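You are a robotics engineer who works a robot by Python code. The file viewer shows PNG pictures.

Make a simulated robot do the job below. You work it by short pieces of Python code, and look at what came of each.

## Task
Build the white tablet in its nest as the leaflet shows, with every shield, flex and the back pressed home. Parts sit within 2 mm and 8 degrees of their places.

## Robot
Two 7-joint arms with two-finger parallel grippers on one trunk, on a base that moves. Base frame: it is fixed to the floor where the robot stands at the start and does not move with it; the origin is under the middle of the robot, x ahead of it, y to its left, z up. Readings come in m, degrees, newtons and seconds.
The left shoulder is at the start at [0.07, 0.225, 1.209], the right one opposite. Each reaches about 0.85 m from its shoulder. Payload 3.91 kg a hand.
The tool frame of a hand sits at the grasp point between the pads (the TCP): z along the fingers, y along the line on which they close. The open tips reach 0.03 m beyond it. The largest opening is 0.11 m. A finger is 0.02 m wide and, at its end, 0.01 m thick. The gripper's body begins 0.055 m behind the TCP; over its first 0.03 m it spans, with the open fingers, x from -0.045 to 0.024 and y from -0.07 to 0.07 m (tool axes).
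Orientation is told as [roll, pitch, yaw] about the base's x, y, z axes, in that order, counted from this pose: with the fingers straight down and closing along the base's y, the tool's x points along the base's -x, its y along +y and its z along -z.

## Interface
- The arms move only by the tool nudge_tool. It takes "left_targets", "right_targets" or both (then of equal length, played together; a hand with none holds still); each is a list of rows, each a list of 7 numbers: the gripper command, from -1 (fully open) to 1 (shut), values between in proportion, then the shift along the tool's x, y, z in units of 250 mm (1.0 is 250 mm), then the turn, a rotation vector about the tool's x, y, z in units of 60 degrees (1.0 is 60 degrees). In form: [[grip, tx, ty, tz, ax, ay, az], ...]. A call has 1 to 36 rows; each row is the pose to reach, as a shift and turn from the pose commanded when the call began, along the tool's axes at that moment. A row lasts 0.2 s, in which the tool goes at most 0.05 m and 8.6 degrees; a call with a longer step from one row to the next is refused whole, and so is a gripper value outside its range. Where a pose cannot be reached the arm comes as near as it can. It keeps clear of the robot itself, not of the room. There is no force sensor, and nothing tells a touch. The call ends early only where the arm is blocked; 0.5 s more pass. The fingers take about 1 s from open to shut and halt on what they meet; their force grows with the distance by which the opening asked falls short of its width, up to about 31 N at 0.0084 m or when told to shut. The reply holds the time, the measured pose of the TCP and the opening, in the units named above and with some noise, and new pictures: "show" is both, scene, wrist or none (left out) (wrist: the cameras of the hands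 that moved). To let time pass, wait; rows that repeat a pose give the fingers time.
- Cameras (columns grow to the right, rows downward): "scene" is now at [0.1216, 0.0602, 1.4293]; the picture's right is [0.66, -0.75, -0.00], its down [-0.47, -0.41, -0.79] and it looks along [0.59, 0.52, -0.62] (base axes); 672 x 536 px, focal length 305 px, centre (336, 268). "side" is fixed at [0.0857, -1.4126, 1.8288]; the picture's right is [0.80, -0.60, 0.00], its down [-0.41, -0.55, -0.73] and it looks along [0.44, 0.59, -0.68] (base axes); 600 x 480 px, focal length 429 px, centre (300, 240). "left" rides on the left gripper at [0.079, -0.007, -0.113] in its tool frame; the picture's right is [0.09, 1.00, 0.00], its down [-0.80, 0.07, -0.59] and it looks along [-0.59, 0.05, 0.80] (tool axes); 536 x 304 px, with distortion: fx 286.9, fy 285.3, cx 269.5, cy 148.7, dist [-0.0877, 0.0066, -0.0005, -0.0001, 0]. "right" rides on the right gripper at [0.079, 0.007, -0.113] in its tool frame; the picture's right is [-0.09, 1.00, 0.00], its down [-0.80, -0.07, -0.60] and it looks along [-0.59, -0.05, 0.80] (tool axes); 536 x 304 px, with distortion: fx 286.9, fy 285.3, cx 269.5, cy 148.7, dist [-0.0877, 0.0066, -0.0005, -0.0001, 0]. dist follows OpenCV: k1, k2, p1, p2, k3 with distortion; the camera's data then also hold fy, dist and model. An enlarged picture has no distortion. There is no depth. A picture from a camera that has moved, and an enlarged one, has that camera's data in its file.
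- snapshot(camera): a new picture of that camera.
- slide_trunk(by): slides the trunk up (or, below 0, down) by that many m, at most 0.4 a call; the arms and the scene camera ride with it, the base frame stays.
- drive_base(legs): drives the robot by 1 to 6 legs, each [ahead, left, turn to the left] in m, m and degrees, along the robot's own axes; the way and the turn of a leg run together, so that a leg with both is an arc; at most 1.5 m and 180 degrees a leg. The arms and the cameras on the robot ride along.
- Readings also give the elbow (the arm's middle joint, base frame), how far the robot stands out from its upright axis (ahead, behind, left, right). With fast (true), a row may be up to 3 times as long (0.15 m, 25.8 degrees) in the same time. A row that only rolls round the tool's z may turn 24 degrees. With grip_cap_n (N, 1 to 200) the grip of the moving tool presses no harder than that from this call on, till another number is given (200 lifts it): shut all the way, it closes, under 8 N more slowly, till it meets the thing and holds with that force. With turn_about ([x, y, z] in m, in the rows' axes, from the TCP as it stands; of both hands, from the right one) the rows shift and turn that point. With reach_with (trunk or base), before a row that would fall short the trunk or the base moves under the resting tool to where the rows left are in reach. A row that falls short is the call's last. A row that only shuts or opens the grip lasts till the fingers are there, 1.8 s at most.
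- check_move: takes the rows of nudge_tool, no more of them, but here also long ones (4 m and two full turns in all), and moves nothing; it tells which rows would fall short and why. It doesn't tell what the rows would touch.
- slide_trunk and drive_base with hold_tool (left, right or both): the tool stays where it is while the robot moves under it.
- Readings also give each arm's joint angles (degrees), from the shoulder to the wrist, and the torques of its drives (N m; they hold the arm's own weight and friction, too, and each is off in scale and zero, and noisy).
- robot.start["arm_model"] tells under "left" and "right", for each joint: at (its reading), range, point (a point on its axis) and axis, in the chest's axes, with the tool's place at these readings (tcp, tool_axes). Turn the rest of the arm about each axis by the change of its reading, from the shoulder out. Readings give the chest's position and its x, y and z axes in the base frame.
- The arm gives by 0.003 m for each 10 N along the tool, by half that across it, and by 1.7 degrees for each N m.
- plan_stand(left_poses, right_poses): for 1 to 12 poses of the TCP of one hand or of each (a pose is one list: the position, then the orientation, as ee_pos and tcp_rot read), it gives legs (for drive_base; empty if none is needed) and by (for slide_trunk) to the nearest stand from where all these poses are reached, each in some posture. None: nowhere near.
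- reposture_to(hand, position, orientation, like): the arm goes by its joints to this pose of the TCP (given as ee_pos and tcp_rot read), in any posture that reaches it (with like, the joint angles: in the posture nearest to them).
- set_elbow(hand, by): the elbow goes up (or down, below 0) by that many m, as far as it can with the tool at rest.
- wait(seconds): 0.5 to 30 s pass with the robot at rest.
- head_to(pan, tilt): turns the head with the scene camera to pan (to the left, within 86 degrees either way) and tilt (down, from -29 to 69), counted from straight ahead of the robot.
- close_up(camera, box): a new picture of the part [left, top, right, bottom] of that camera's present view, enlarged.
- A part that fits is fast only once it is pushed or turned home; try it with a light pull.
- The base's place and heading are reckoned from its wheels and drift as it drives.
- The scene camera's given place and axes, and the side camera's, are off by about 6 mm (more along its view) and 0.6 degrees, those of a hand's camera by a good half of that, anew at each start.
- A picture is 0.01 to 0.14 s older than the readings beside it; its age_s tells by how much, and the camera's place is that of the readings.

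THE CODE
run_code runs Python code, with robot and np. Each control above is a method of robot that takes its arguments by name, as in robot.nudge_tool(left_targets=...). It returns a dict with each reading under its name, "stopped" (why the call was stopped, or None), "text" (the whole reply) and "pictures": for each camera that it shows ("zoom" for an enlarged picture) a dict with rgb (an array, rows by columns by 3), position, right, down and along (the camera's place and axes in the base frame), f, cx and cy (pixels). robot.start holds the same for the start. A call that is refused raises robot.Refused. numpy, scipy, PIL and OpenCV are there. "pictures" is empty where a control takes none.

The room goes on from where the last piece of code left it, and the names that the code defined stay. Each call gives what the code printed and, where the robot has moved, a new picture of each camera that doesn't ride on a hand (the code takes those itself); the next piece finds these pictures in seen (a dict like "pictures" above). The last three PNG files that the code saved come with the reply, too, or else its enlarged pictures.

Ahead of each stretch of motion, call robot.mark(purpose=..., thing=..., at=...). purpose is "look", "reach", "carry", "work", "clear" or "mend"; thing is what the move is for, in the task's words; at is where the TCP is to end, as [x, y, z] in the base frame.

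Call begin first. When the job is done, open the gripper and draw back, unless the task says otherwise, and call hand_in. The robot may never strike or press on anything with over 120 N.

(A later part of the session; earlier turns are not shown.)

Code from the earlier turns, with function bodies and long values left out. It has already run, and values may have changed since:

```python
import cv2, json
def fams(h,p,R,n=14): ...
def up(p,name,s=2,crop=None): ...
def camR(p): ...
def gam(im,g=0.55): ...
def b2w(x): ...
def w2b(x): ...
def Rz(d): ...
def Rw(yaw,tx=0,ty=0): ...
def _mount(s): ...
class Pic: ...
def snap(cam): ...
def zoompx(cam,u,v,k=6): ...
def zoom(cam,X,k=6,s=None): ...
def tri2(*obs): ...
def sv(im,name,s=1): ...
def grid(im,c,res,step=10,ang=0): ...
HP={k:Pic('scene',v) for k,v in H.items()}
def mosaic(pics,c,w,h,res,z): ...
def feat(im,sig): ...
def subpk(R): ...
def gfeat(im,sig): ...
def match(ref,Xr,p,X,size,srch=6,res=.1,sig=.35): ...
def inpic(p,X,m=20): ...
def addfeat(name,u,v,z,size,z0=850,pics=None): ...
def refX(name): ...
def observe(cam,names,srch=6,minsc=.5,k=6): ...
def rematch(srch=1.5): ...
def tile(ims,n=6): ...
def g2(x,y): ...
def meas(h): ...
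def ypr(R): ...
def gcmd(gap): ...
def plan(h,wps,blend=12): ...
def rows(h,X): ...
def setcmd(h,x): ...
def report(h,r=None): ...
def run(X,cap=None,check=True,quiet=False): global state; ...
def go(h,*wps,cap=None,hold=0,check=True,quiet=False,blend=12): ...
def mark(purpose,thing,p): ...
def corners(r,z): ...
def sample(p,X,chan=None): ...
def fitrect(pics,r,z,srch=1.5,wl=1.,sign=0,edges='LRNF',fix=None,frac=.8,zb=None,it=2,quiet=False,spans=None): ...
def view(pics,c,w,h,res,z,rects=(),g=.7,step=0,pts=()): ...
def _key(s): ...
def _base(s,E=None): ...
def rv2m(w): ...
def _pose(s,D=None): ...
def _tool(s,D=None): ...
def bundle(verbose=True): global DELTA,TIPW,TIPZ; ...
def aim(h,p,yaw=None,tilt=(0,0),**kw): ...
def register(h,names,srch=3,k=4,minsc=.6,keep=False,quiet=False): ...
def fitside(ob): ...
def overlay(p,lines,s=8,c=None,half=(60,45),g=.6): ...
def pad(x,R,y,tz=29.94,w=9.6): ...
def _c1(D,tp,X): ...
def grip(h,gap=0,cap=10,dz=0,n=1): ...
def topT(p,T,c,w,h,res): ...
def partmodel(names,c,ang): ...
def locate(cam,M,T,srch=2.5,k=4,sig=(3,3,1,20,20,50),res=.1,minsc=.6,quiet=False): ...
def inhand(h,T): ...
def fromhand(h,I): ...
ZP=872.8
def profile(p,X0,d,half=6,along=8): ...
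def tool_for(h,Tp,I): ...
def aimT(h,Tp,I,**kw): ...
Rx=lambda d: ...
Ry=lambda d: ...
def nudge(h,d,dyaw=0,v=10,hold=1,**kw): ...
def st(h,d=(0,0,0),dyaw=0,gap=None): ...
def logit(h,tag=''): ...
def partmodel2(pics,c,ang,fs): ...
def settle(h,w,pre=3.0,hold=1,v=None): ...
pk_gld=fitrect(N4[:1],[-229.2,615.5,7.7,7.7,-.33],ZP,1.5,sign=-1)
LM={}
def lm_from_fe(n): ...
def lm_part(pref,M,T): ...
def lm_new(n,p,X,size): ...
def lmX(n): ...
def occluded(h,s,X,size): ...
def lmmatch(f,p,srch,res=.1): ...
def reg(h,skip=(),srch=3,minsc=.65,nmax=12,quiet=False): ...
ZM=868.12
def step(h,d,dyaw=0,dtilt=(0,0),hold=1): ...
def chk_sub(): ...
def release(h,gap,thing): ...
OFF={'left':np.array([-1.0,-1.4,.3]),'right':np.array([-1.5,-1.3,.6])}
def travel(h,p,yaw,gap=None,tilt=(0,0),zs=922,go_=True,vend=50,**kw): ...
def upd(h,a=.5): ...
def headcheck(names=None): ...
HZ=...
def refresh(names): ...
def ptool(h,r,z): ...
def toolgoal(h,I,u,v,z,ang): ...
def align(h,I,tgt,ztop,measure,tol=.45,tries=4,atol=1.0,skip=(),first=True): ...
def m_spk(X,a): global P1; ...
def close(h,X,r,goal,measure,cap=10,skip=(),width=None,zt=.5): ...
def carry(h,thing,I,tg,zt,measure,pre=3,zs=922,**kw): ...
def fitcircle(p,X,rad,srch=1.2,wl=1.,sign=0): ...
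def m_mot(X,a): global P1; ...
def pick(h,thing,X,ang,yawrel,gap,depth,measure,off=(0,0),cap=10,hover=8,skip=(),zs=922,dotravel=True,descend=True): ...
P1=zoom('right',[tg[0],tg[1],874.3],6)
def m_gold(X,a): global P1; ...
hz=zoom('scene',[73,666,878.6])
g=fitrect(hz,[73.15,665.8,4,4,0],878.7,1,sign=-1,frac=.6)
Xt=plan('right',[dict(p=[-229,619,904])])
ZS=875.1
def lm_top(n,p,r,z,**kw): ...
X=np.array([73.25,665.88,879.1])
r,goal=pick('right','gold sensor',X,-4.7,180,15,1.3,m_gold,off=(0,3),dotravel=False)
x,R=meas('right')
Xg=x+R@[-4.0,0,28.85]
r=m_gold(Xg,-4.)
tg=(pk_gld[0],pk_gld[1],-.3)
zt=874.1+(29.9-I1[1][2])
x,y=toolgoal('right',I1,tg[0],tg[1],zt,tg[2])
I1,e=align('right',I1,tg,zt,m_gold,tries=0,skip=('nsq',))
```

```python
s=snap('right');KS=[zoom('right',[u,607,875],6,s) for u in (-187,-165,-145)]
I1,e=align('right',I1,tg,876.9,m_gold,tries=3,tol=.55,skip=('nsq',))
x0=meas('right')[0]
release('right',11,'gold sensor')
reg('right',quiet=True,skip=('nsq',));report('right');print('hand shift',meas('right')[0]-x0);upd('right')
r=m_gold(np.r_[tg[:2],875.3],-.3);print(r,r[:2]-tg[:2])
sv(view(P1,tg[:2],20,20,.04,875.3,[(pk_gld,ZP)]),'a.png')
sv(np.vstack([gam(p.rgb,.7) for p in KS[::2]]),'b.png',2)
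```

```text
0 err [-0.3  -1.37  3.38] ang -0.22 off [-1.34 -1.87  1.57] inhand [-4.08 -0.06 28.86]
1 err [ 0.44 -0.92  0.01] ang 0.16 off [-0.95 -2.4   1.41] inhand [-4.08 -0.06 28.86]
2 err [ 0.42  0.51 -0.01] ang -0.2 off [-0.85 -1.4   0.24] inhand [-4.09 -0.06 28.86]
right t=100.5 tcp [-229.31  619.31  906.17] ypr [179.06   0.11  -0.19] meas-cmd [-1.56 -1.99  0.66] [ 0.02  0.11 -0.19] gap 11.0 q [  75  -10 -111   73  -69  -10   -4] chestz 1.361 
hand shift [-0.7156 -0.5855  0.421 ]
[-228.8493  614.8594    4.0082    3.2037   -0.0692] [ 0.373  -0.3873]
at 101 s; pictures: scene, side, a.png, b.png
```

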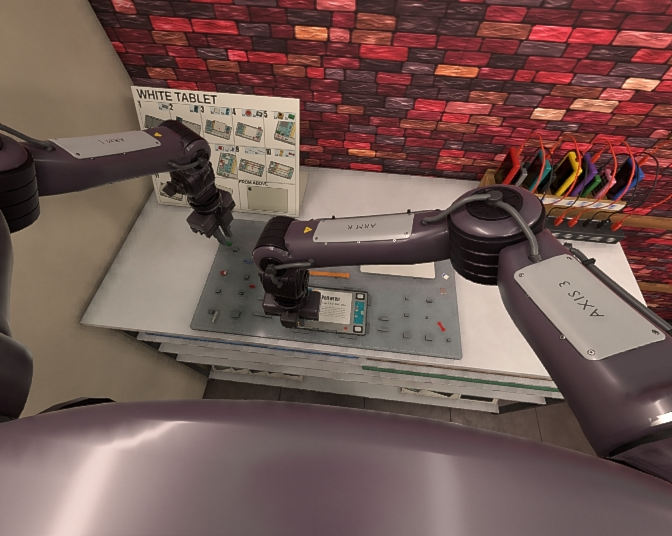

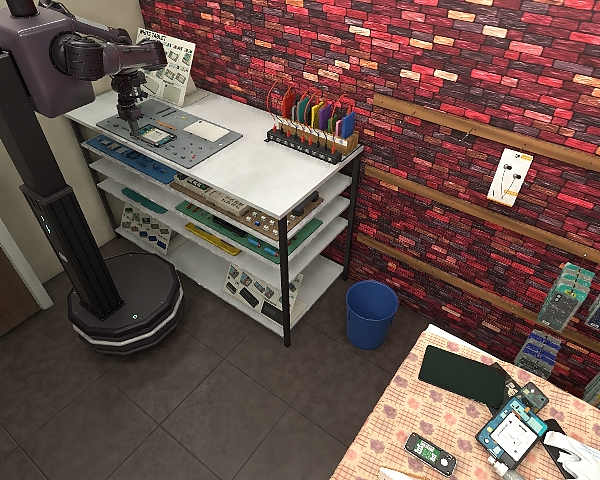

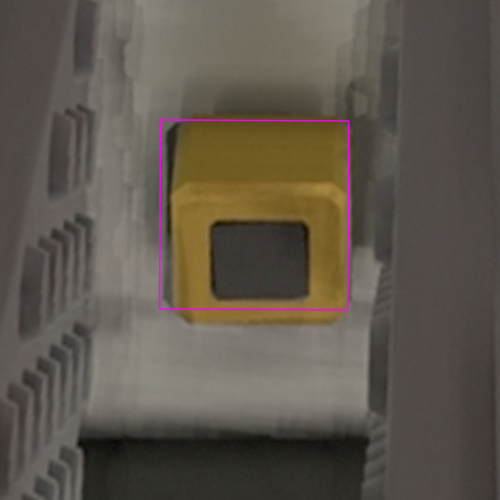

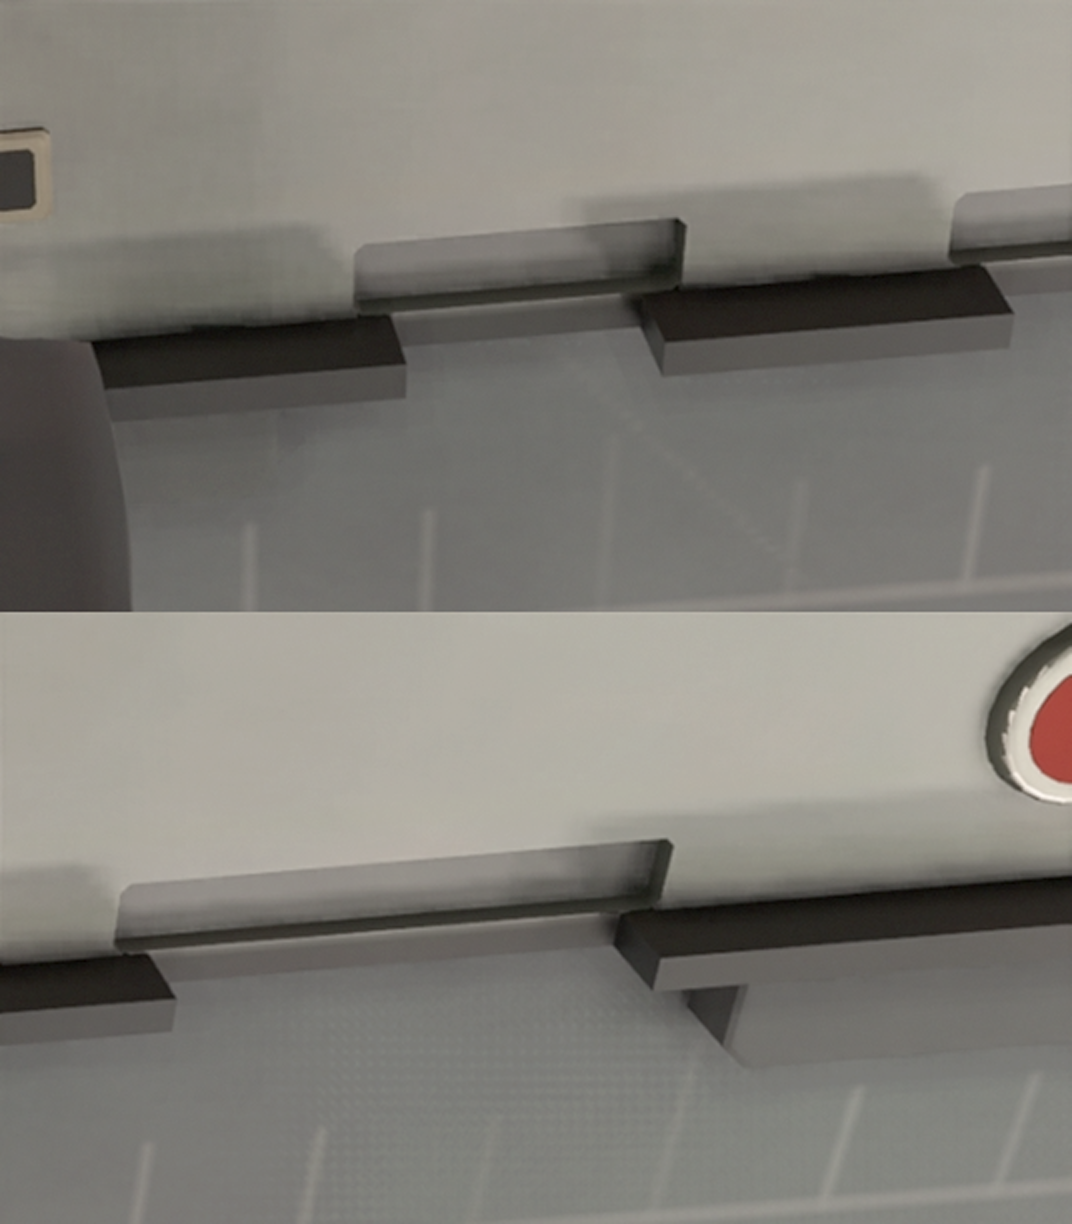

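```python
mark('mend','gold sensor',[-229.2,618.2,904.6])
grip('right',0,10,dz=-1.6)
step('right',(0,-1.3,0),hold=0)
reg('right',quiet=True,skip=('nsq',));report('right')
P1=zoom('right',np.r_[tg[:2],875.3],6);im1=view(P1,tg[:2],20,20,.04,875.3,[(pk_gld,ZP)])
release('right',11,'gold sensor')
reg('right',quiet=True,skip=('nsq',));report('right');upd('right')
r=m_gold(np.r_[tg[:2],875.3],-.3);print(r,r[:2]-tg[:2])
sv(np.hstack([im1,view(P1,tg[:2],20,20,.04,875.3,[(pk_gld,ZP)])]),'a.png')
```

```text
right t=102.1 tcp [-229.66  618.47  904.68] ypr [179.04  -0.23  -0.01] meas-cmd [-1.92 -2.83  0.78] [-0.   -0.23 -0.01] gap 6.3 q [  74  -11 -111   73  -69  -10   -4] chestz 1.361 
right t=102.8 tcp [-229.25  618.67  904.81] ypr [179.01  -0.04   0.16] meas-cmd [-1.5  -1.32  0.91] [-0.03 -0.04  0.16] gap 6.3 q [  74  -11 -111   73  -69  -10   -4] chestz 1.361 
right t=103.5 tcp [-229.18  617.3   904.94] ypr [179.05  -0.08   0.13] meas-cmd [-1.43 -2.7   1.04] [ 0.   -0.08  0.13] gap 11.5 q [  74  -11 -111   74  -69  -10   -4] chestz 1.361 
[-229.1004  615.3262    3.9962    3.9932    0.5661] [0.122  0.0795]
at 104 s; pictures: scene, side, a.png
```

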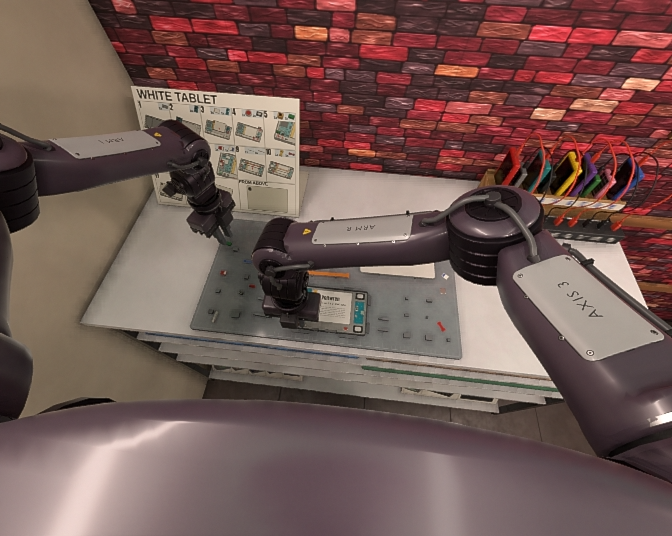

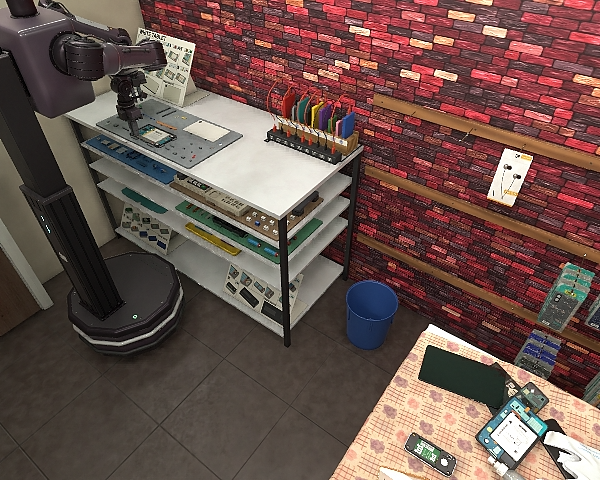

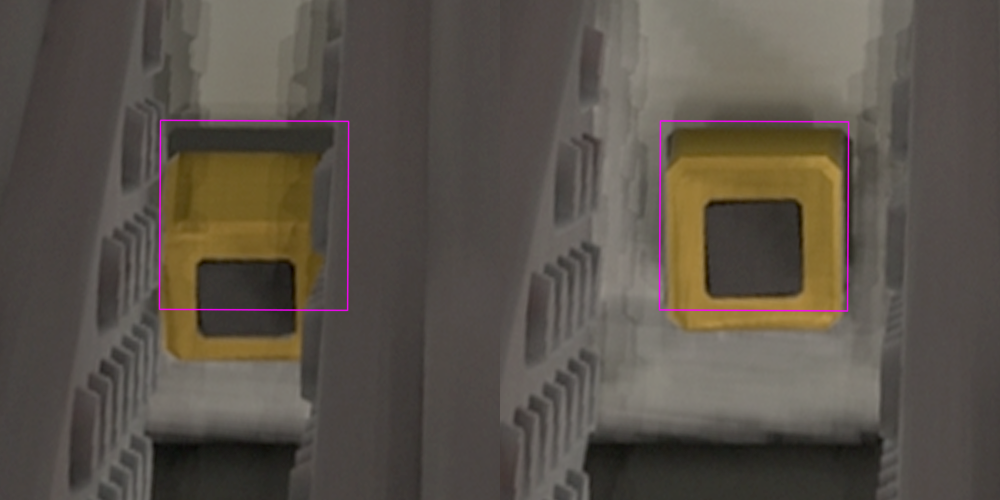

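```python
LM.pop('nsq');lm_new('goldin',P1,[r[0],r[1],875.3],5.6)
reg('left');report('left')
PG=zoom('left',[-452.5,819.5,872],6)
for z in (872.1,):
    gg=fitrect(PG,[-452.8,819.7,14,9,-17],z,1.5,wl=0,zb=ZM,frac=.7);g2_=fitrect(HP['L1'],[-452.8,819.7,14,9,-17],z,1.5,wl=0,zb=ZM,frac=.7)
sv(np.hstack([view(PG,gg[:2],26,22,.04,872.1,[gg]),view(HP['L1'],gg[:2],26,22,.04,872.1,[g2_])]),'a.png')
hz=zoom('scene',[114,760,869]);sh=fitrect(hz,[116,742,13.4,16.4,-1.5],869.5,2,zb=ZM,frac=.7);sv(view(hz,(118,762),50,70,.08,869.5,[sh],step=10),'b.png')
```

```text
reg [-0.74 -0.41 -0.06 -0.03  0.06 -0.12] sd [0.41 0.47 0.67] {'rcard': 0.01}
left t=103.5 tcp [-452.83  817.99  925.37] ypr [-107.3    -0.09   -0.37] meas-cmd [-0.83 -2.01  0.37] [-0.3  -0.09 -0.37] gap 16.2 q [  85   38 -120   61  -59   12   10] chestz 1.361 
rect [-452.72  820.25   14.03    9.03  -16.03] res {'F': (10, 0.01), 'L': (10, 0.03), 'N': (10, 0.01), 'R': (10, 0.02)}
rect [-453.28  820.88   13.8     8.43  -15.38] res {'F': (10, 0.02), 'L': (10, 0.02), 'R': (10, 0.05)}
rect [117.08 741.6   12.37  14.83  -3.83] res {'F': (10, 0.1), 'L': (10, 0.0), 'N': (10, 0.08), 'R': (10, 0.02)}
at 104 s; pictures: a.png, b.png
```

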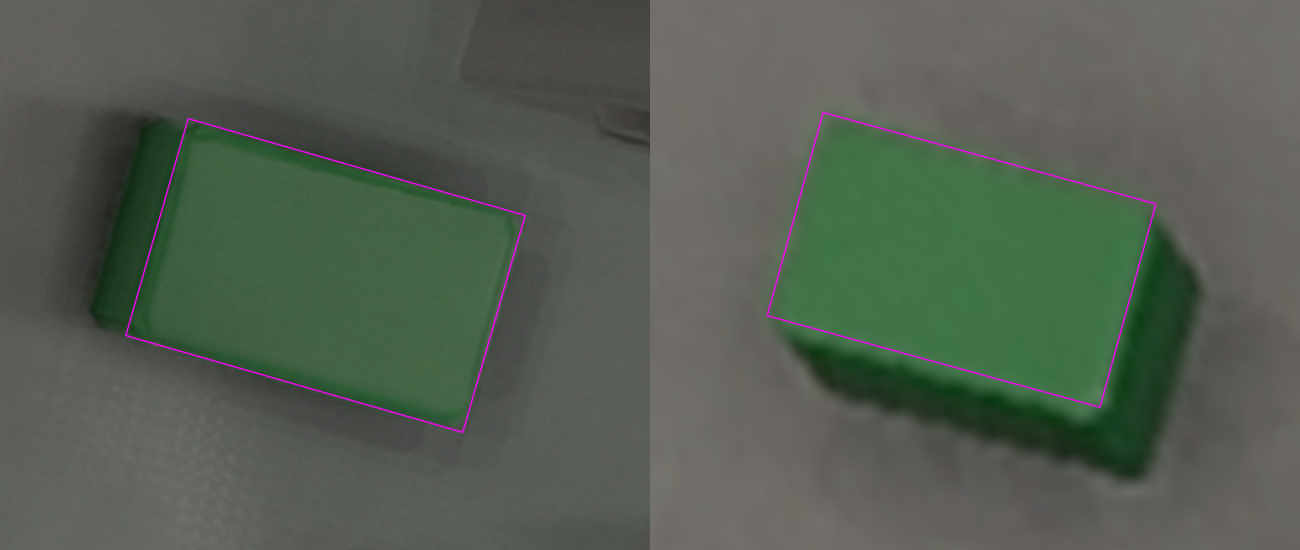

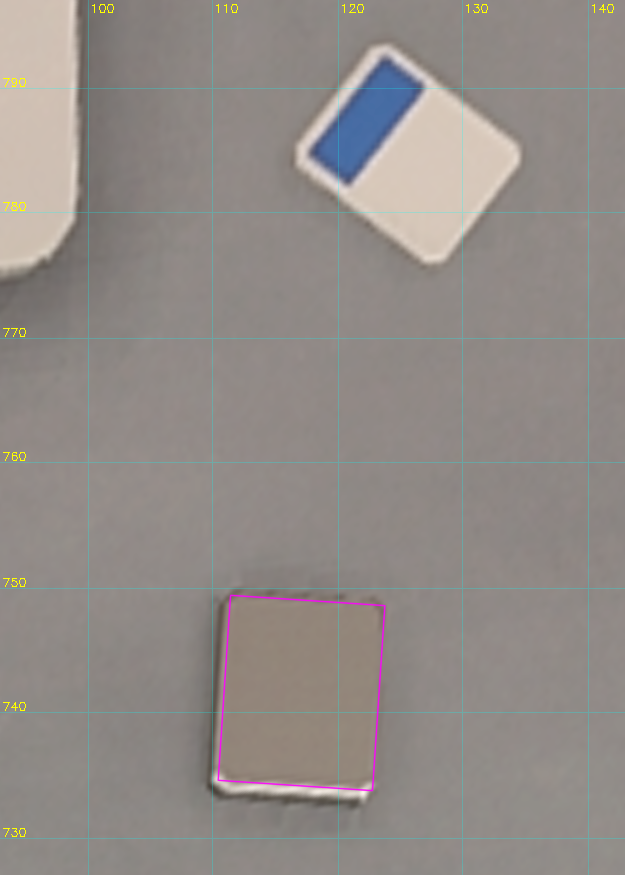

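```python
import inspect
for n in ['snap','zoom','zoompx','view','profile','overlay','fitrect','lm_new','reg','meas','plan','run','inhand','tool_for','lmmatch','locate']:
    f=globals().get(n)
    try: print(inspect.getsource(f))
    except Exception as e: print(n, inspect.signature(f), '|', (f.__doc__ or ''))
reg('left'); report('left')
G0=np.array([-452.72,820.25,872.1])
pl=zoom('left',G0,6); ph=zoom('scene',G0,6)
print(fitrect(pl,[G0[0],G0[1],14,9,-16.03],G0[2],1.5,wl=0,zb=868.1,frac=.7))
print(fitrect(ph,[G0[0],G0[1],14,9,-16.03],G0[2],1.5,wl=0,zb=868.1,frac=.7))
sv(pl.rgb,'a.png'); sv(snap('scene').rgb,'b.png',2)
```

```text
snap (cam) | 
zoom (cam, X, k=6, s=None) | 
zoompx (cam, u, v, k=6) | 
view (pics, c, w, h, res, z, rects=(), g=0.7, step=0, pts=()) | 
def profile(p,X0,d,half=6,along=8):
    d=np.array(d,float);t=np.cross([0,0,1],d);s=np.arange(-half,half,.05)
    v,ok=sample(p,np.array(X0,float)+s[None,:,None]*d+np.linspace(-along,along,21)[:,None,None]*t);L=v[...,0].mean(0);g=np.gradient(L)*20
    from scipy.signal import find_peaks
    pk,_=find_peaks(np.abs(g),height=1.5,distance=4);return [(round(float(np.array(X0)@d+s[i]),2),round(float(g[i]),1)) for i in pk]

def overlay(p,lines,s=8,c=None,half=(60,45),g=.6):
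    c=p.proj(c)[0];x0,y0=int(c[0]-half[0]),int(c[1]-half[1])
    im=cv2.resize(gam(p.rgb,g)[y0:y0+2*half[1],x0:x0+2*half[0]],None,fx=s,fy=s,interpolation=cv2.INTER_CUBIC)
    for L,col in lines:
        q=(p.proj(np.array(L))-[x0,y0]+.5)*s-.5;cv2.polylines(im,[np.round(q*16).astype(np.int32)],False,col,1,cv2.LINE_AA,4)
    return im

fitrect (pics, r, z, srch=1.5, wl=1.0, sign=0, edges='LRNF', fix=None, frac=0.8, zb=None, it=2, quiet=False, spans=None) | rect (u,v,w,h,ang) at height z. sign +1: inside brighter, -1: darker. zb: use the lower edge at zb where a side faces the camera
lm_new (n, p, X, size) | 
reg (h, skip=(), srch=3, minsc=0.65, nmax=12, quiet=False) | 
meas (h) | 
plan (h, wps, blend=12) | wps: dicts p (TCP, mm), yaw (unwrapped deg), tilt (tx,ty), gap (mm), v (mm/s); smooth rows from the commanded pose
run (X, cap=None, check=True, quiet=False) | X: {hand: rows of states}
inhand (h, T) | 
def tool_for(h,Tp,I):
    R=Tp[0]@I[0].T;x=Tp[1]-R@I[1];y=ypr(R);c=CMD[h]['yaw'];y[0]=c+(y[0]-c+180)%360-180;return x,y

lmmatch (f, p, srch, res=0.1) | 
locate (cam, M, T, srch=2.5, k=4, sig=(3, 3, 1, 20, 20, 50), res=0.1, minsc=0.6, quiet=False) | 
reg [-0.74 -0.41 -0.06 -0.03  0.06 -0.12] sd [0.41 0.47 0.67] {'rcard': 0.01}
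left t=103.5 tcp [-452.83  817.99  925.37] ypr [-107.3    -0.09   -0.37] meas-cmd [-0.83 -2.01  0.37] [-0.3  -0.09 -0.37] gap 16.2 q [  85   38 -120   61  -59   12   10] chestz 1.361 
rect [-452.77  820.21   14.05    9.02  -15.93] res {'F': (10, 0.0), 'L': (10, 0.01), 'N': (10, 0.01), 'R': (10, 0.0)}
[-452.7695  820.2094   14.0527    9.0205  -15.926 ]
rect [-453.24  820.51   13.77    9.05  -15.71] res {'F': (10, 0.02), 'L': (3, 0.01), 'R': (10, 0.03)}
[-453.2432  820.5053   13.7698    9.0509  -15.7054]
at 104 s; pictures: a.png, b.png
```

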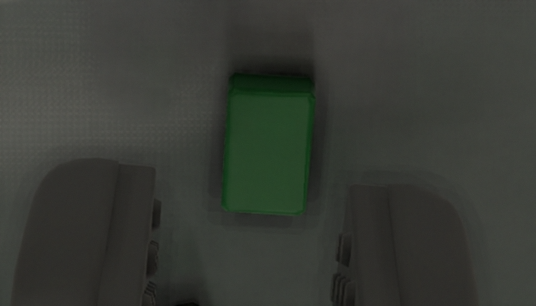

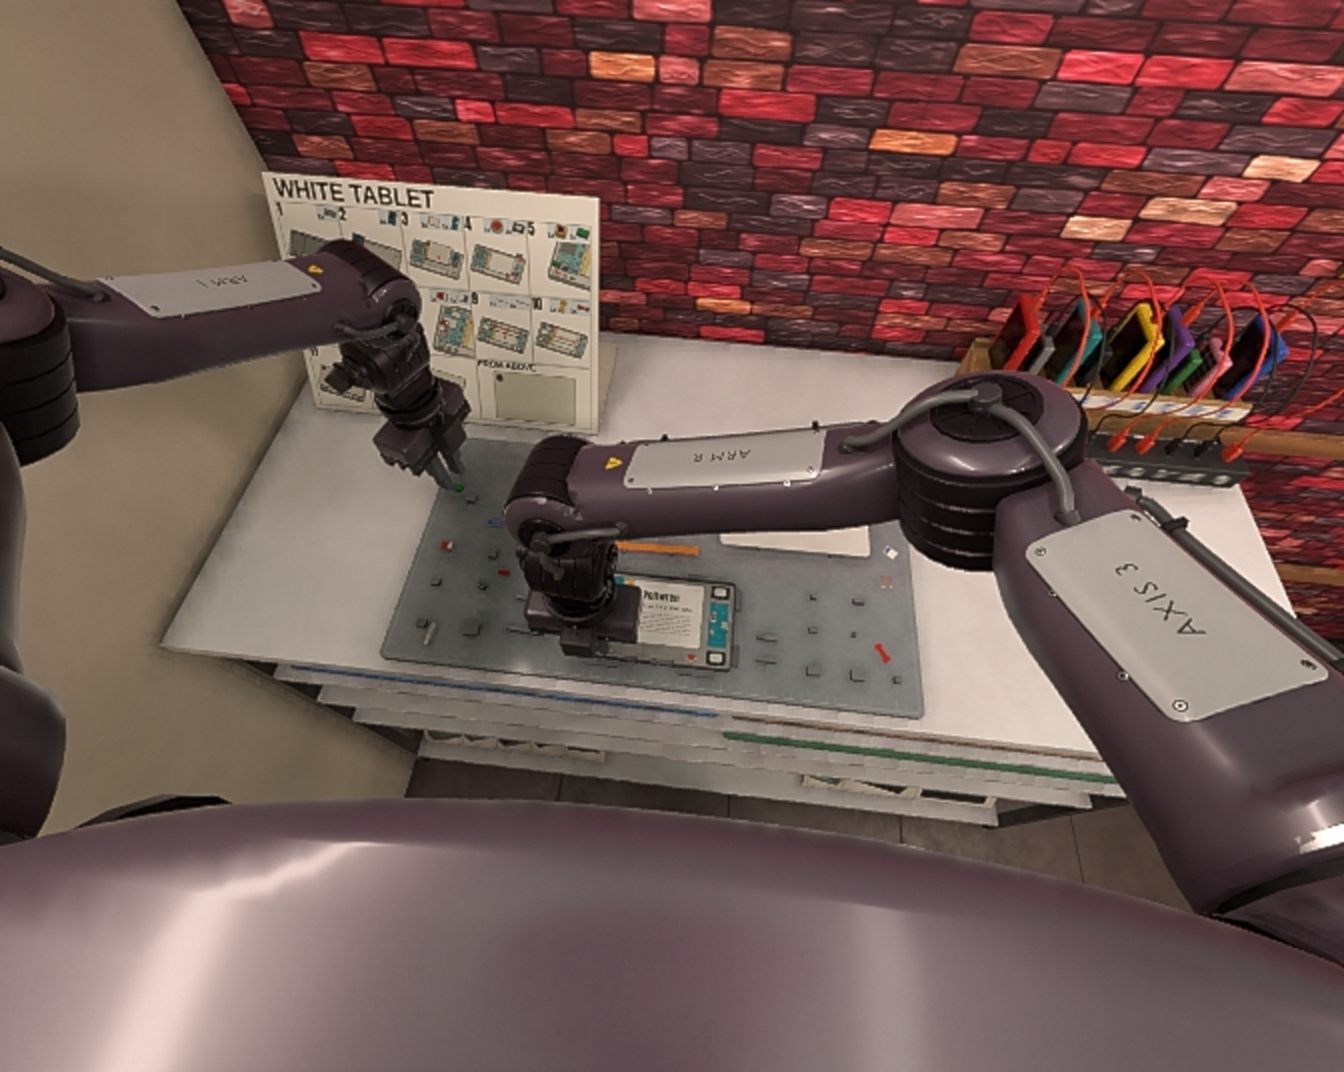

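```python
def m_grn(X,a):
    global P1
    P1=zoom('left',X,6);return fitrect(P1,[X[0],X[1],14.05,9.02,a],X[2],1.5,wl=0,zb=X[2]-4,frac=.7,quiet=True)
rG=m_grn(G0,-16);print(rG)
goalG=np.r_[rG[:2],872.1+29.9-1.5]
mark('reach','green block',goalG)
XR=travel('right',[117,741.6,925],88,23,go_=False)
XL=plan('left',[dict(p=goalG-OFF['left']+[0,0,8],yaw=-106,gap=16,v=30),dict(p=goalG-OFF['left'],v=20)])
print(len(XR),len(XL))
n=max(len(XR),len(XL))
pad=lambda X,n:np.vstack([X]+[X[-1:]]*(n-len(X)))
r=run({'left':pad(XL,n),'right':pad(XR,n)})
reg('left');upd('left');report('left');print(goalG, m_grn(G0,-16))
sv(P1.rgb,'a.png')
```

```text
[-452.7661  820.2084   14.038     9.009   -15.8701]
16 7
left t=107.6 tcp [-450.23  819.91  900.78] ypr [-106.27    0.31   -0.09] meas-cmd [ 1.54 -1.7   0.58] [-0.27  0.31 -0.09] gap 16.2 q [  82   35 -120   57  -57   12   10] chestz 1.358 
right t=107.6 tcp [115.84 742.97 925.34] ypr [87.94 -0.15 -0.33] meas-cmd [-2.51 -0.9   1.23] [-0.06 -0.15 -0.33] gap 22.5 q [ 75  43 -99  85 -69  -9  44] chestz 1.358 
reg [-0.78  0.   -0.41  0.08  0.04 -0.11] sd [0.46 0.54 0.66] {'rcard': 0.01}
left t=107.6 tcp [-451.01  819.91  900.38] ypr [-106.28    0.31   -0.08] meas-cmd [ 0.76 -1.7   0.18] [-0.28  0.31 -0.08] gap 16.2 q [  82   35 -120   57  -57   12   10] chestz 1.358 
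[-452.7661  820.2084  900.5   ] [-452.7472  819.9082   14.032     8.9691  -15.8648]
at 108 s; pictures: scene, side, a.png
```

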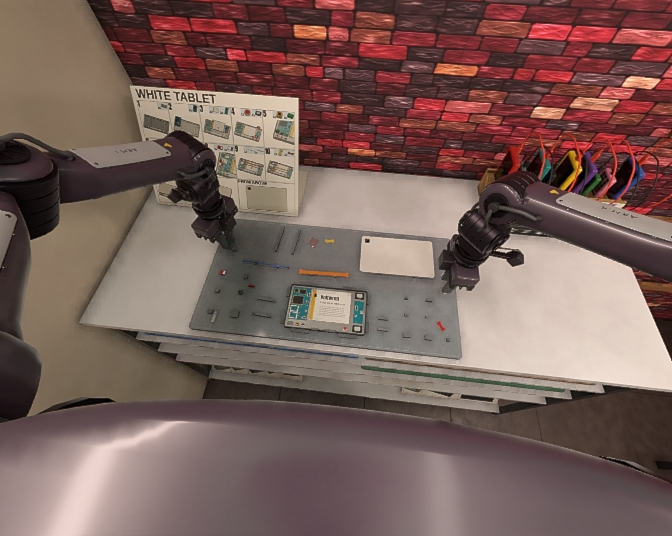

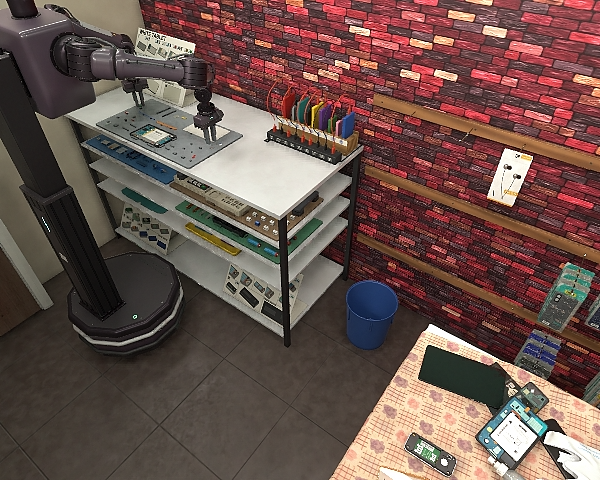

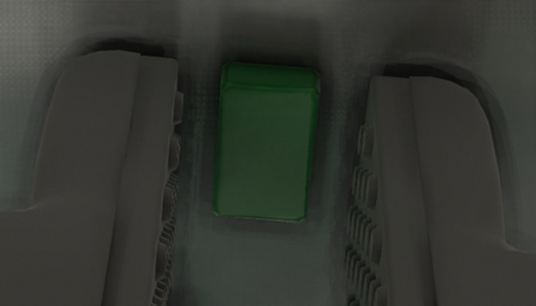

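```python
s=snap('scene')
nestLM=[n for n in LM if n[:4] in('batf','subf','mchi','mcon','mslo') or n in('nconn','ngreen','spk1','spk2','mot','goldin','blkA','blkB')]
headcheck(nestLM)
NP=[zoom('scene',[u,v,873],6,s) for (u,v) in[(-225,625),(-225,695),(-160,615),(-100,660)]]
im=view(NP[:1],(-232,625),60,50,.06,872.8,rects=[[-245.24,615.34,14.67,9.69,-.3]],step=5)
sv(im,'a.png')
print(fitrect(NP[0],[-245.24,615.34,14.67,9.69,-.3],ZP,1.0,frac=.7))
for d,X in[((0,1,0),(-245.2,615.3,ZP)),((1,0,0),(-245.2,615.3,ZP))]: print(profile(NP[0],X,d,11,3))
```

```text
{'ngreen': (0.97, (0.1, -0.3)), 'nconn': (0.98, (0.1, -0.3)), 'batf0': (0.98, (-0.0, -0.2)), 'batf1': (0.98, (-0.0, -0.2)), 'batf2': (0.91, (0.0, -0.2)), 'batf3': (0.91, (0.1, -0.1)), 'batf4': (0.97, (-0.0, -0.2)), 'mchipS': (0.96, (-0.1, -0.3)), 'mconn1': (0.92, (-0.0, -0.2)), 'mconn2': (0.85, (-0.0, -0.2)), 'mconn4': (0.72, (0.0, -0.3)), 'mslots': (0.89, (0.0, -0.3)), 'mchipL': (0.96, (-0.0, -0.3)), 'subf0': (0.91, (0.0, -0.0)), 'subf1': (0.84, (0.1, -0.0)), 'subf2': (0.94, (0.0, -0.0)), 'subf3': (0.8, (0.0, -0.0)), 'spk1': (0.99, (-0.1, 0.0)), 'spk2': (0.94, (0.1, 0.0)), 'mot': (0.73, (-0.1, -0.5)), 'blkA': (0.96, (-0.0, 0.1)), 'blkB': (0.98, (-0.1, 0.0)), 'goldin': (0.87, (0.0, -0.2))}
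rect [-245.1   615.     14.74    9.73   -0.07] res {'F': (10, 0.06), 'L': (10, 0.07), 'N': (10, 0.06), 'R': (10, 0.08)}
[-245.1032  615.0046   14.7449    9.7274   -0.0671]
[(605.55, 19.6), (607.55, 32.9), (609.05, -1.8), (610.15, -16.5), (619.05, -12.2), (619.85, 34.7), (620.85, -1.7), (625.65, -30.5)]
[(-255.6, 5.2), (-252.45, -26.6), (-251.55, 4.4), (-250.3, 2.9), (-237.7, 18.5), (-236.6, -1.6)]
at 108 s; pictures: a.png
```

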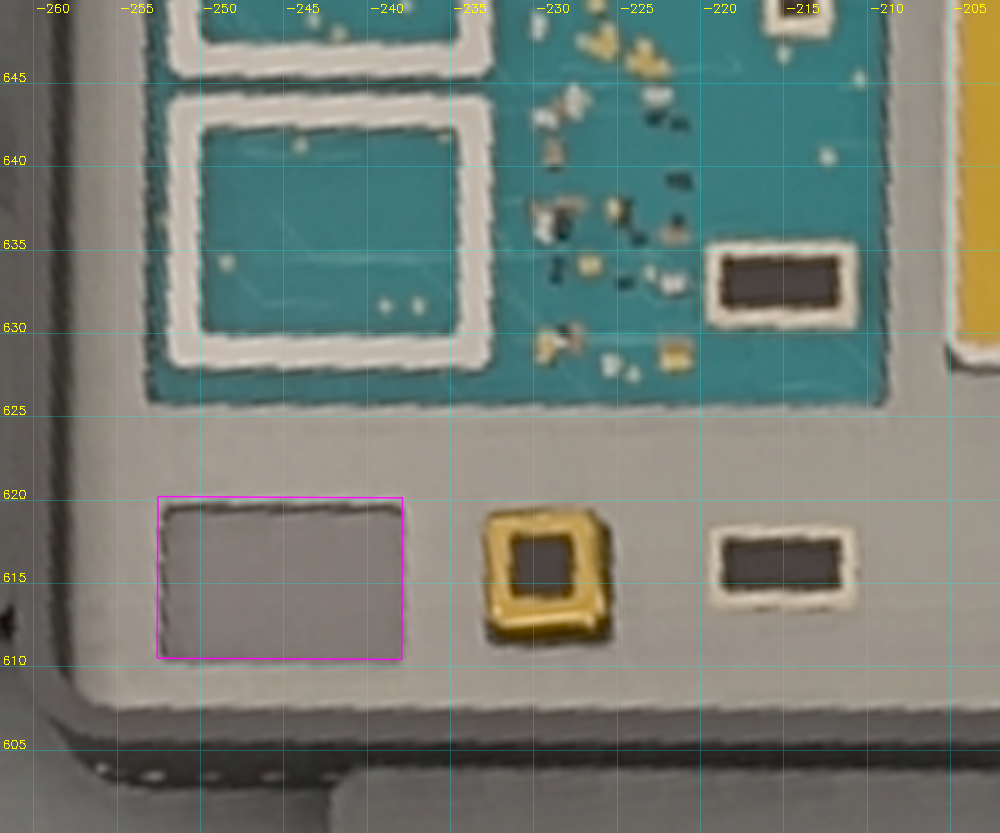

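```python
refresh(nestLM)
pk_grn=np.array([-245.12,615.02,-0.15])
rG=m_grn(G0,-16)
IG=close('left',G0,rG,goalG,m_grn,cap=10,width=9.0)
sv(P1.rgb,'a.png')
```

```text
left t=108.6 tcp [-450.75  819.11  900.27] ypr [-106.36   -0.15    0.04] meas-cmd [ 1.01 -2.5   0.07] [-0.36 -0.15  0.04] gap 8.3 q [  82   36 -120   58  -57   12   11] chestz 1.358 
left t=108.6 tcp [-451.06  819.1   900.08] ypr [-106.36   -0.16    0.04] meas-cmd [ 0.71 -2.51 -0.12] [-0.36 -0.16  0.04] gap 8.3 q [  82   36 -120   58  -57   12   11] chestz 1.358 
part [-451.61  820.     14.08    9.36  -15.81] in hand [ 0.76  0.63 27.99] tips below top 1.91
at 109 s; pictures: scene, side, a.png
```

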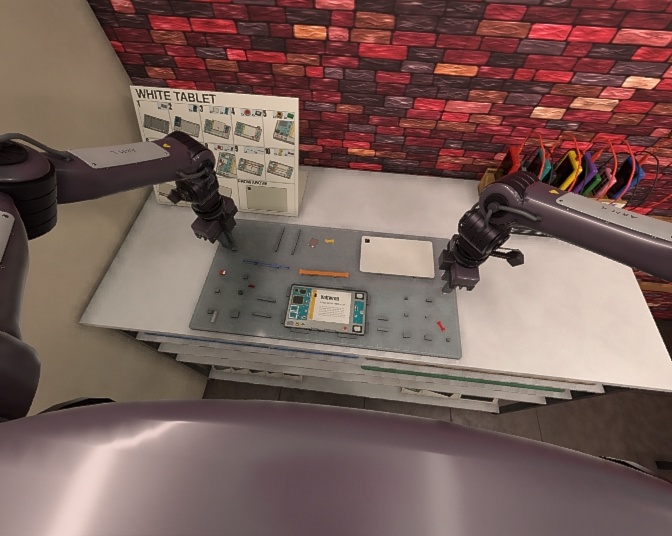

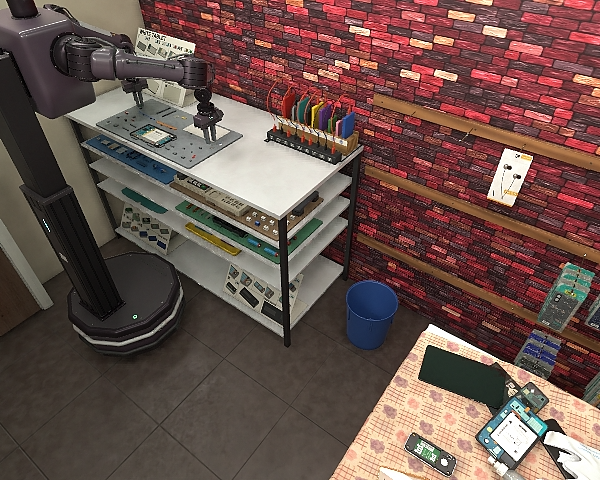

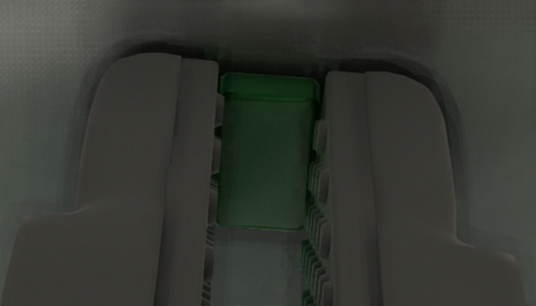

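```python
def m_grn2(X,a):
    global P1
    P1=zoom('left',X,6);return fitrect(P1,[X[0],X[1],14.05,9.02,a],X[2],.8,wl=0,zb=X[2]-4,frac=.7,quiet=True)
IG,e=carry('left','green block',IG,pk_grn,880.6,m_grn2,pre=2,tries=0,skip=('ngreen',))
report('left');print(m_grn2(fromhand('left',IG)[1],0))
sv(P1.rgb,'a.png');sv(snap('left').rgb,'b.png',2)
ph=zoom('scene',[-245,615,878],6);sv(ph.rgb,'c.png',1.5)
```

```text
0 err [ 0.47 -0.24  1.99] ang -0.23 off [ 0.7  -1.65  0.05] inhand [ 0.75  0.08 27.99]
left t=112.0 tcp [-243.95  614.68  910.58] ypr [-90.71  -0.02  -0.09] meas-cmd [ 0.7  -1.65  0.05] [-0.   -0.02 -0.09] gap 8.3 q [  77   36 -112  109  -65  -20   69] chestz 1.360 
[-244.6604  614.7701   14.0231    8.3211   -0.4058]
at 112 s; pictures: scene, side, a.png, b.png, c.png
```

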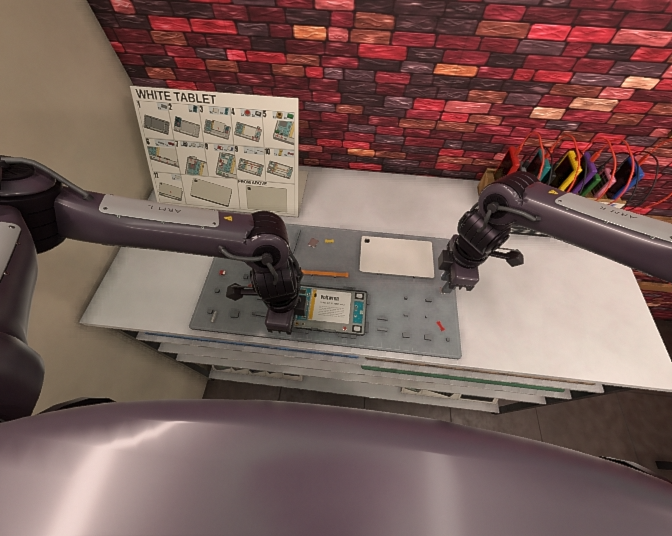

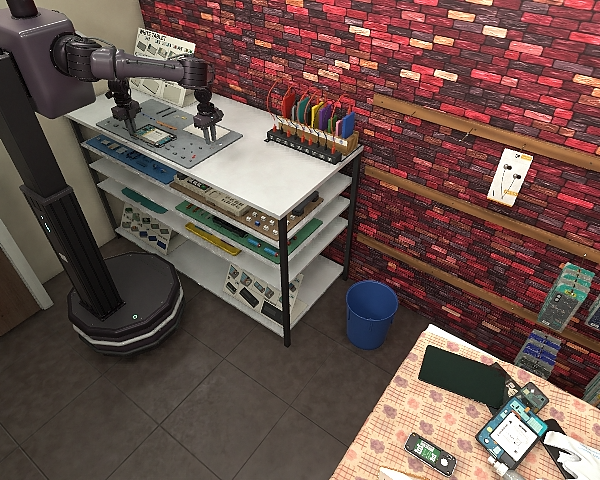

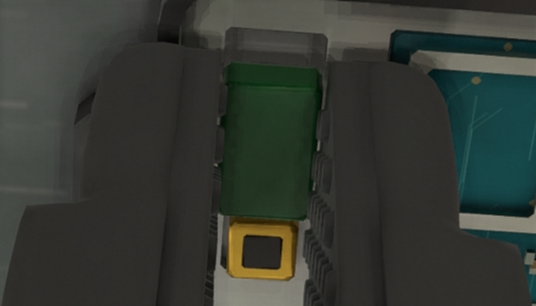

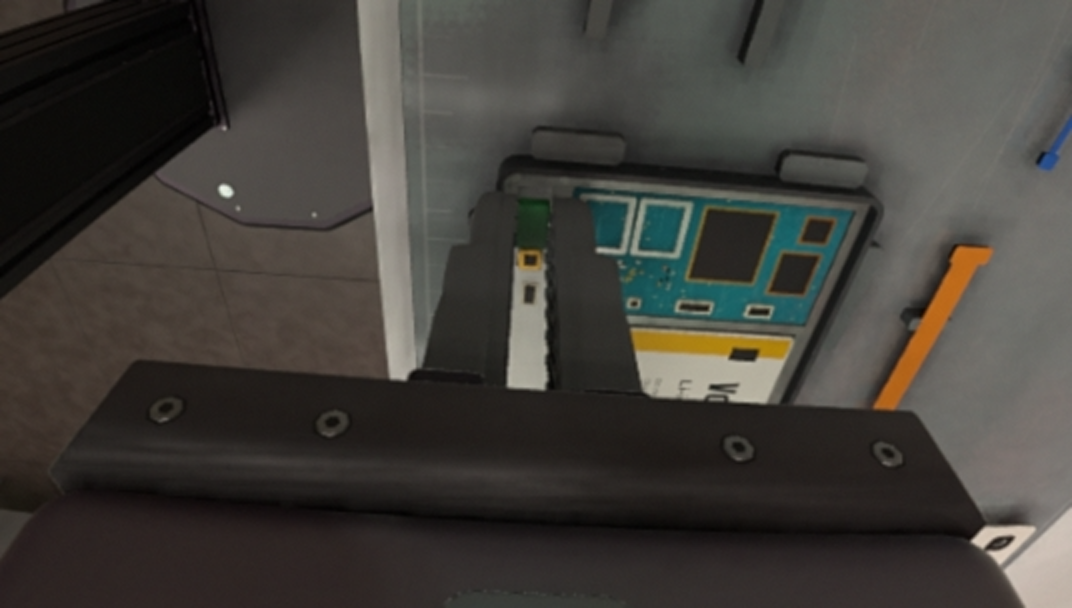

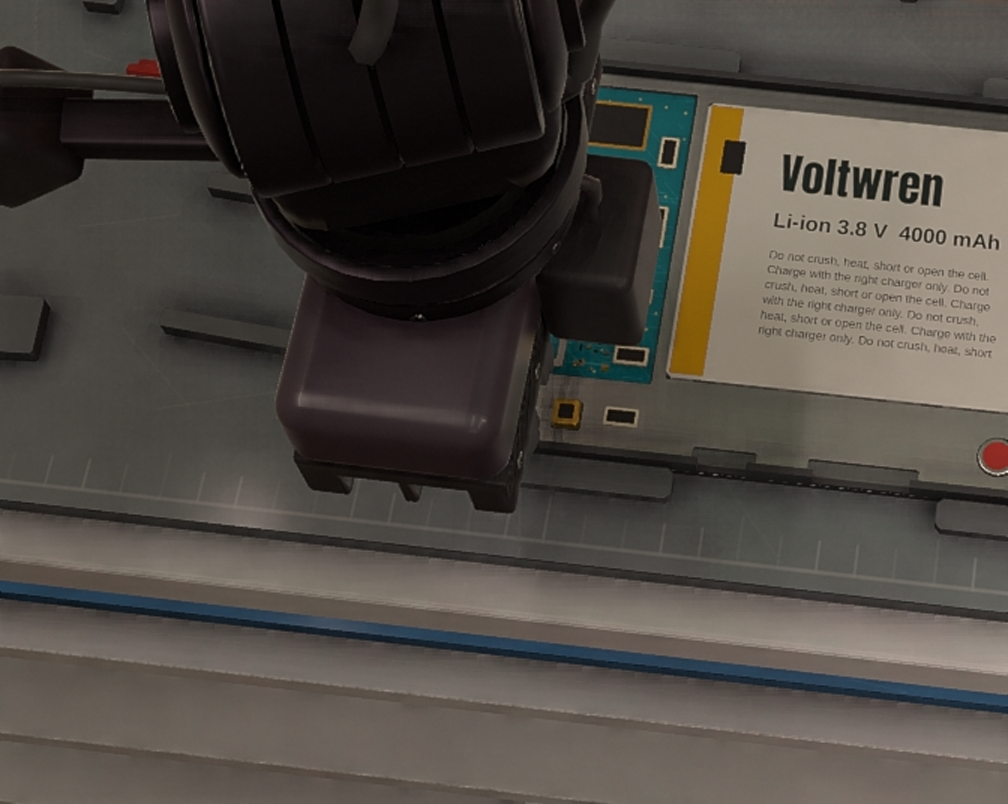

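```python
def m_grn3(X,a,quiet=True):
    """u from end edges; v from the free lower part of the end face"""
    r=m_grn2(X,a);R=Rz(r[-1]);out=[]
    for zz in(-2.6,-3.0,-3.3):
        c=np.r_[r[:2],X[2]]+R@[-7.0,0,zz];s_=np.arange(-6,6,.03)
        v,ok=sample(P1,c+s_[None,:,None]*(R@[0,1,0]));g=np.gradient(cv2.GaussianBlur(v[0,:,1:2].astype(np.float32),(1,9),2)[:,0])
        lo=s_[s_<0][np.argmin(g[s_<0])];hi=s_[s_>0][np.argmax(g[s_>0])];out.append((lo,hi))
    if not quiet: print(np.round(out,2))
    dy=np.mean(out);r[:2]+=(R@[0,dy,0])[:2];return r
T=fromhand('left',IG);r=m_grn3(T[1],0,False);print(r,inhand('left',(Rz(r[-1]),np.r_[r[:2],T[1][2]]))[1])
print(profile(P1,(-252.0,615,ZP),(0,1,0),7,.3))
c=np.r_[r[:2],T[1][2]]
box=lambda c,w,h,a,z:[np.r_[c[:2],z]+Rz(a)@[x*w/2,y*h/2,0] for x,y in[(-1,-1),(1,-1),(1,1),(-1,1),(-1,-1)]]
sv(overlay(P1,[(box(c,14,9,r[-1],c[2]),(255,0,255)),(box(c,14,9,r[-1],c[2]-4),(255,255,0)),(box(pk_grn,14.72,9.72,pk_grn[2],ZP),(0,255,255))],s=4,c=c,half=(110,125)),'a.png')
```

```text
[[-4.62  3.87]
 [-4.14  3.93]
 [-4.14  3.99]]
[-244.6537  614.5887   14.0233    8.3348   -0.4032] [ 0.7502 -0.1112 27.9855]
[(608.2, 2.1), (608.75, 3.8), (609.1, -1.7), (609.35, 2.5), (609.65, 3.1), (610.15, -45.1), (610.8, -6.7), (611.25, 14.3), (611.9, 9.5), (613.5, 2.6), (613.9, -1.6), (614.55, -2.9), (614.95, 1.7), (615.5, 2.2), (616.55, -2.7), (617.8, -7.7), (618.35, -17.4), (619.0, 4.6), (619.7, 63.5), (620.05, -5.7), (621.45, 1.6)]
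at 112 s; pictures: a.png
```

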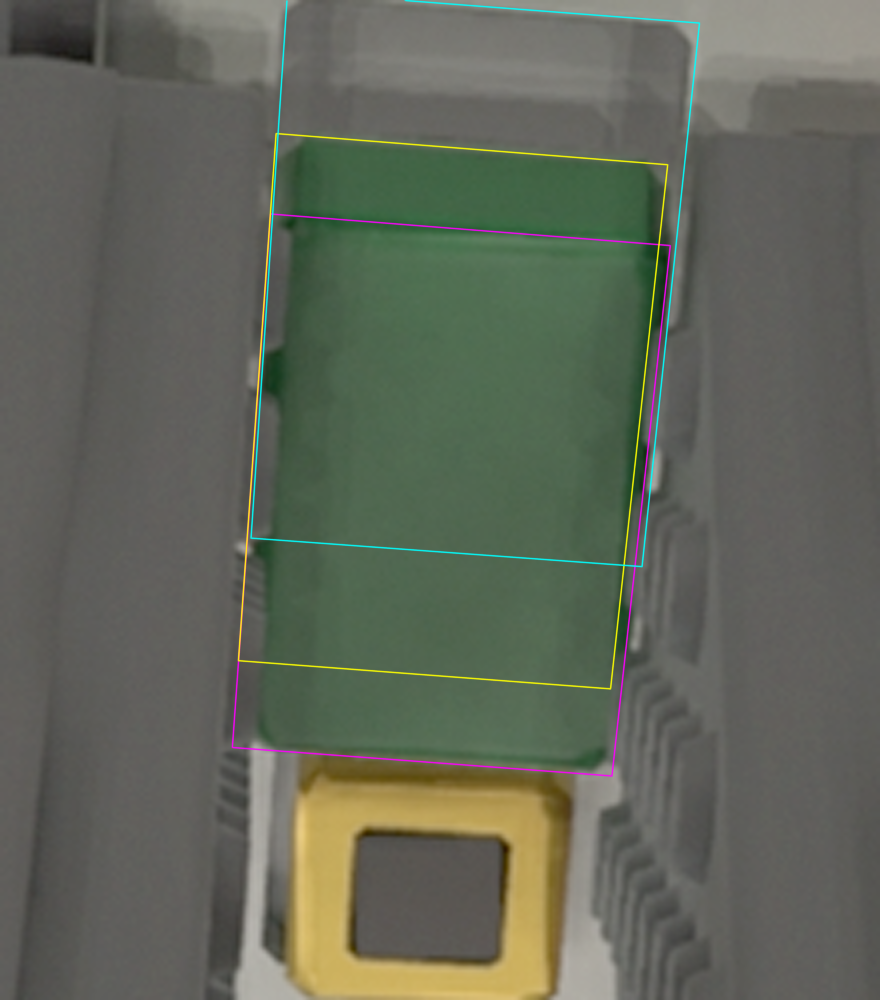

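```python
IG=inhand('left',(Rz(r[-1]),np.r_[r[:2],T[1][2]]))
def m_grn4(X,a):
    r=m_grn2(X,a);T=fromhand('left',IG);R=Rz(r[-1]);d=R.T@np.r_[T[1][:2]-r[:2],0];r[:2]+=(R@[0,d[1],0])[:2];return r
mark('carry','green block',[-244.4,615,908.4])
step('left',[-.47,.38,-2.1])
IG,e=align('left',IG,pk_grn,880.4,m_grn3,tries=0,skip=('ngreen',));report('left')
sv(P1.rgb,'a.png')
```

```text
0 err [-0.39 -0.42  0.52] ang -0.27 off [ 0.33 -2.05  0.49] inhand [ 0.78 -0.05 27.99]
left t=112.5 tcp [-244.78  614.66  908.91] ypr [-90.74   0.05  -0.11] meas-cmd [ 0.33 -2.05  0.49] [-0.04  0.05 -0.11] gap 8.3 q [  77   36 -112  108  -64  -20   69] chestz 1.360
at 113 s; pictures: scene, side, a.png
```

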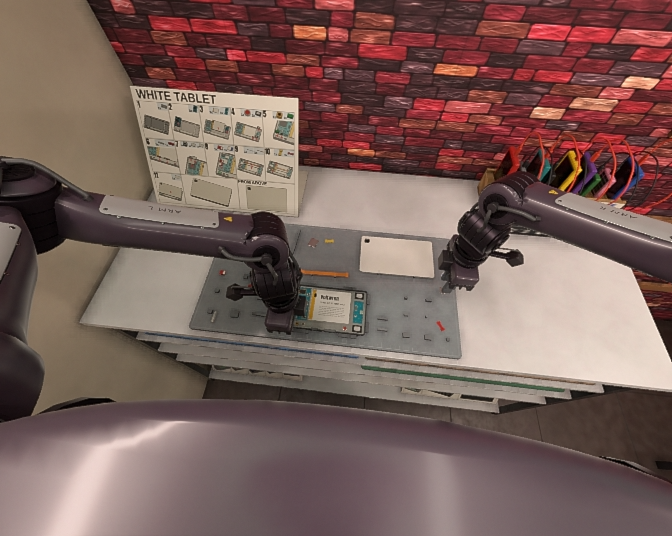

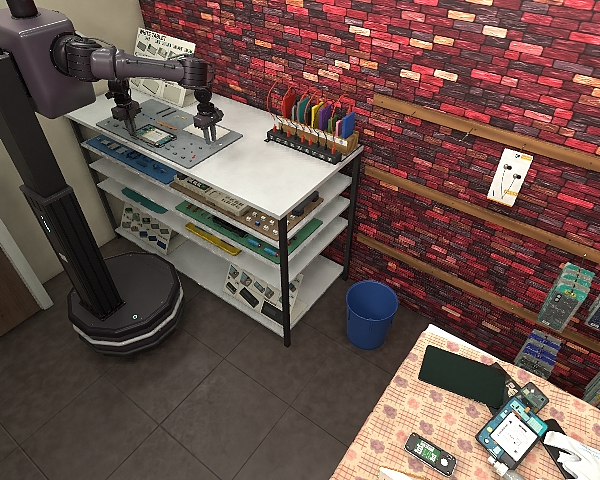

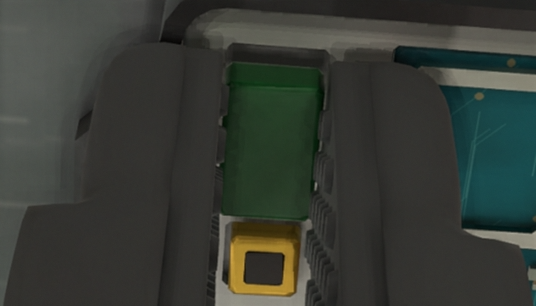

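```python
release('left',12.5,'green block')
reg('left',skip=('ngreen',),quiet=True);report('left')
P1=zoom('left',[-245,615,875.3],6)
try: print(fitrect(P1,[-245.1,615,14.05,9.02,0],875.3,1.2,wl=0,zb=872.8,frac=.7))
except Exception as ex: print(ex)
sv(overlay(P1,[(box(pk_grn,14,9,pk_grn[2],875.3),(255,0,255)),(box(pk_grn,14.72,9.72,pk_grn[2],ZP),(0,255,255))],s=4,c=np.r_[pk_grn[:2],875.3],half=(110,125)),'a.png')
```

```text
left t=113.3 tcp [-244.86  614.65  908.76] ypr [-90.72   0.13  -0.1 ] meas-cmd [ 0.25 -2.06  0.33] [-0.02  0.13 -0.1 ] gap 12.3 q [  77   36 -112  108  -64  -20   69] chestz 1.360 
rect [-245.99  614.64   14.09    8.98   -0.11] res {'F': (10, 0.01), 'L': (10, 0.02), 'N': (10, 0.01), 'R': (10, 0.0)}
[-245.994   614.6371   14.085     8.983    -0.107 ]
at 113 s; pictures: scene, side, a.png
```

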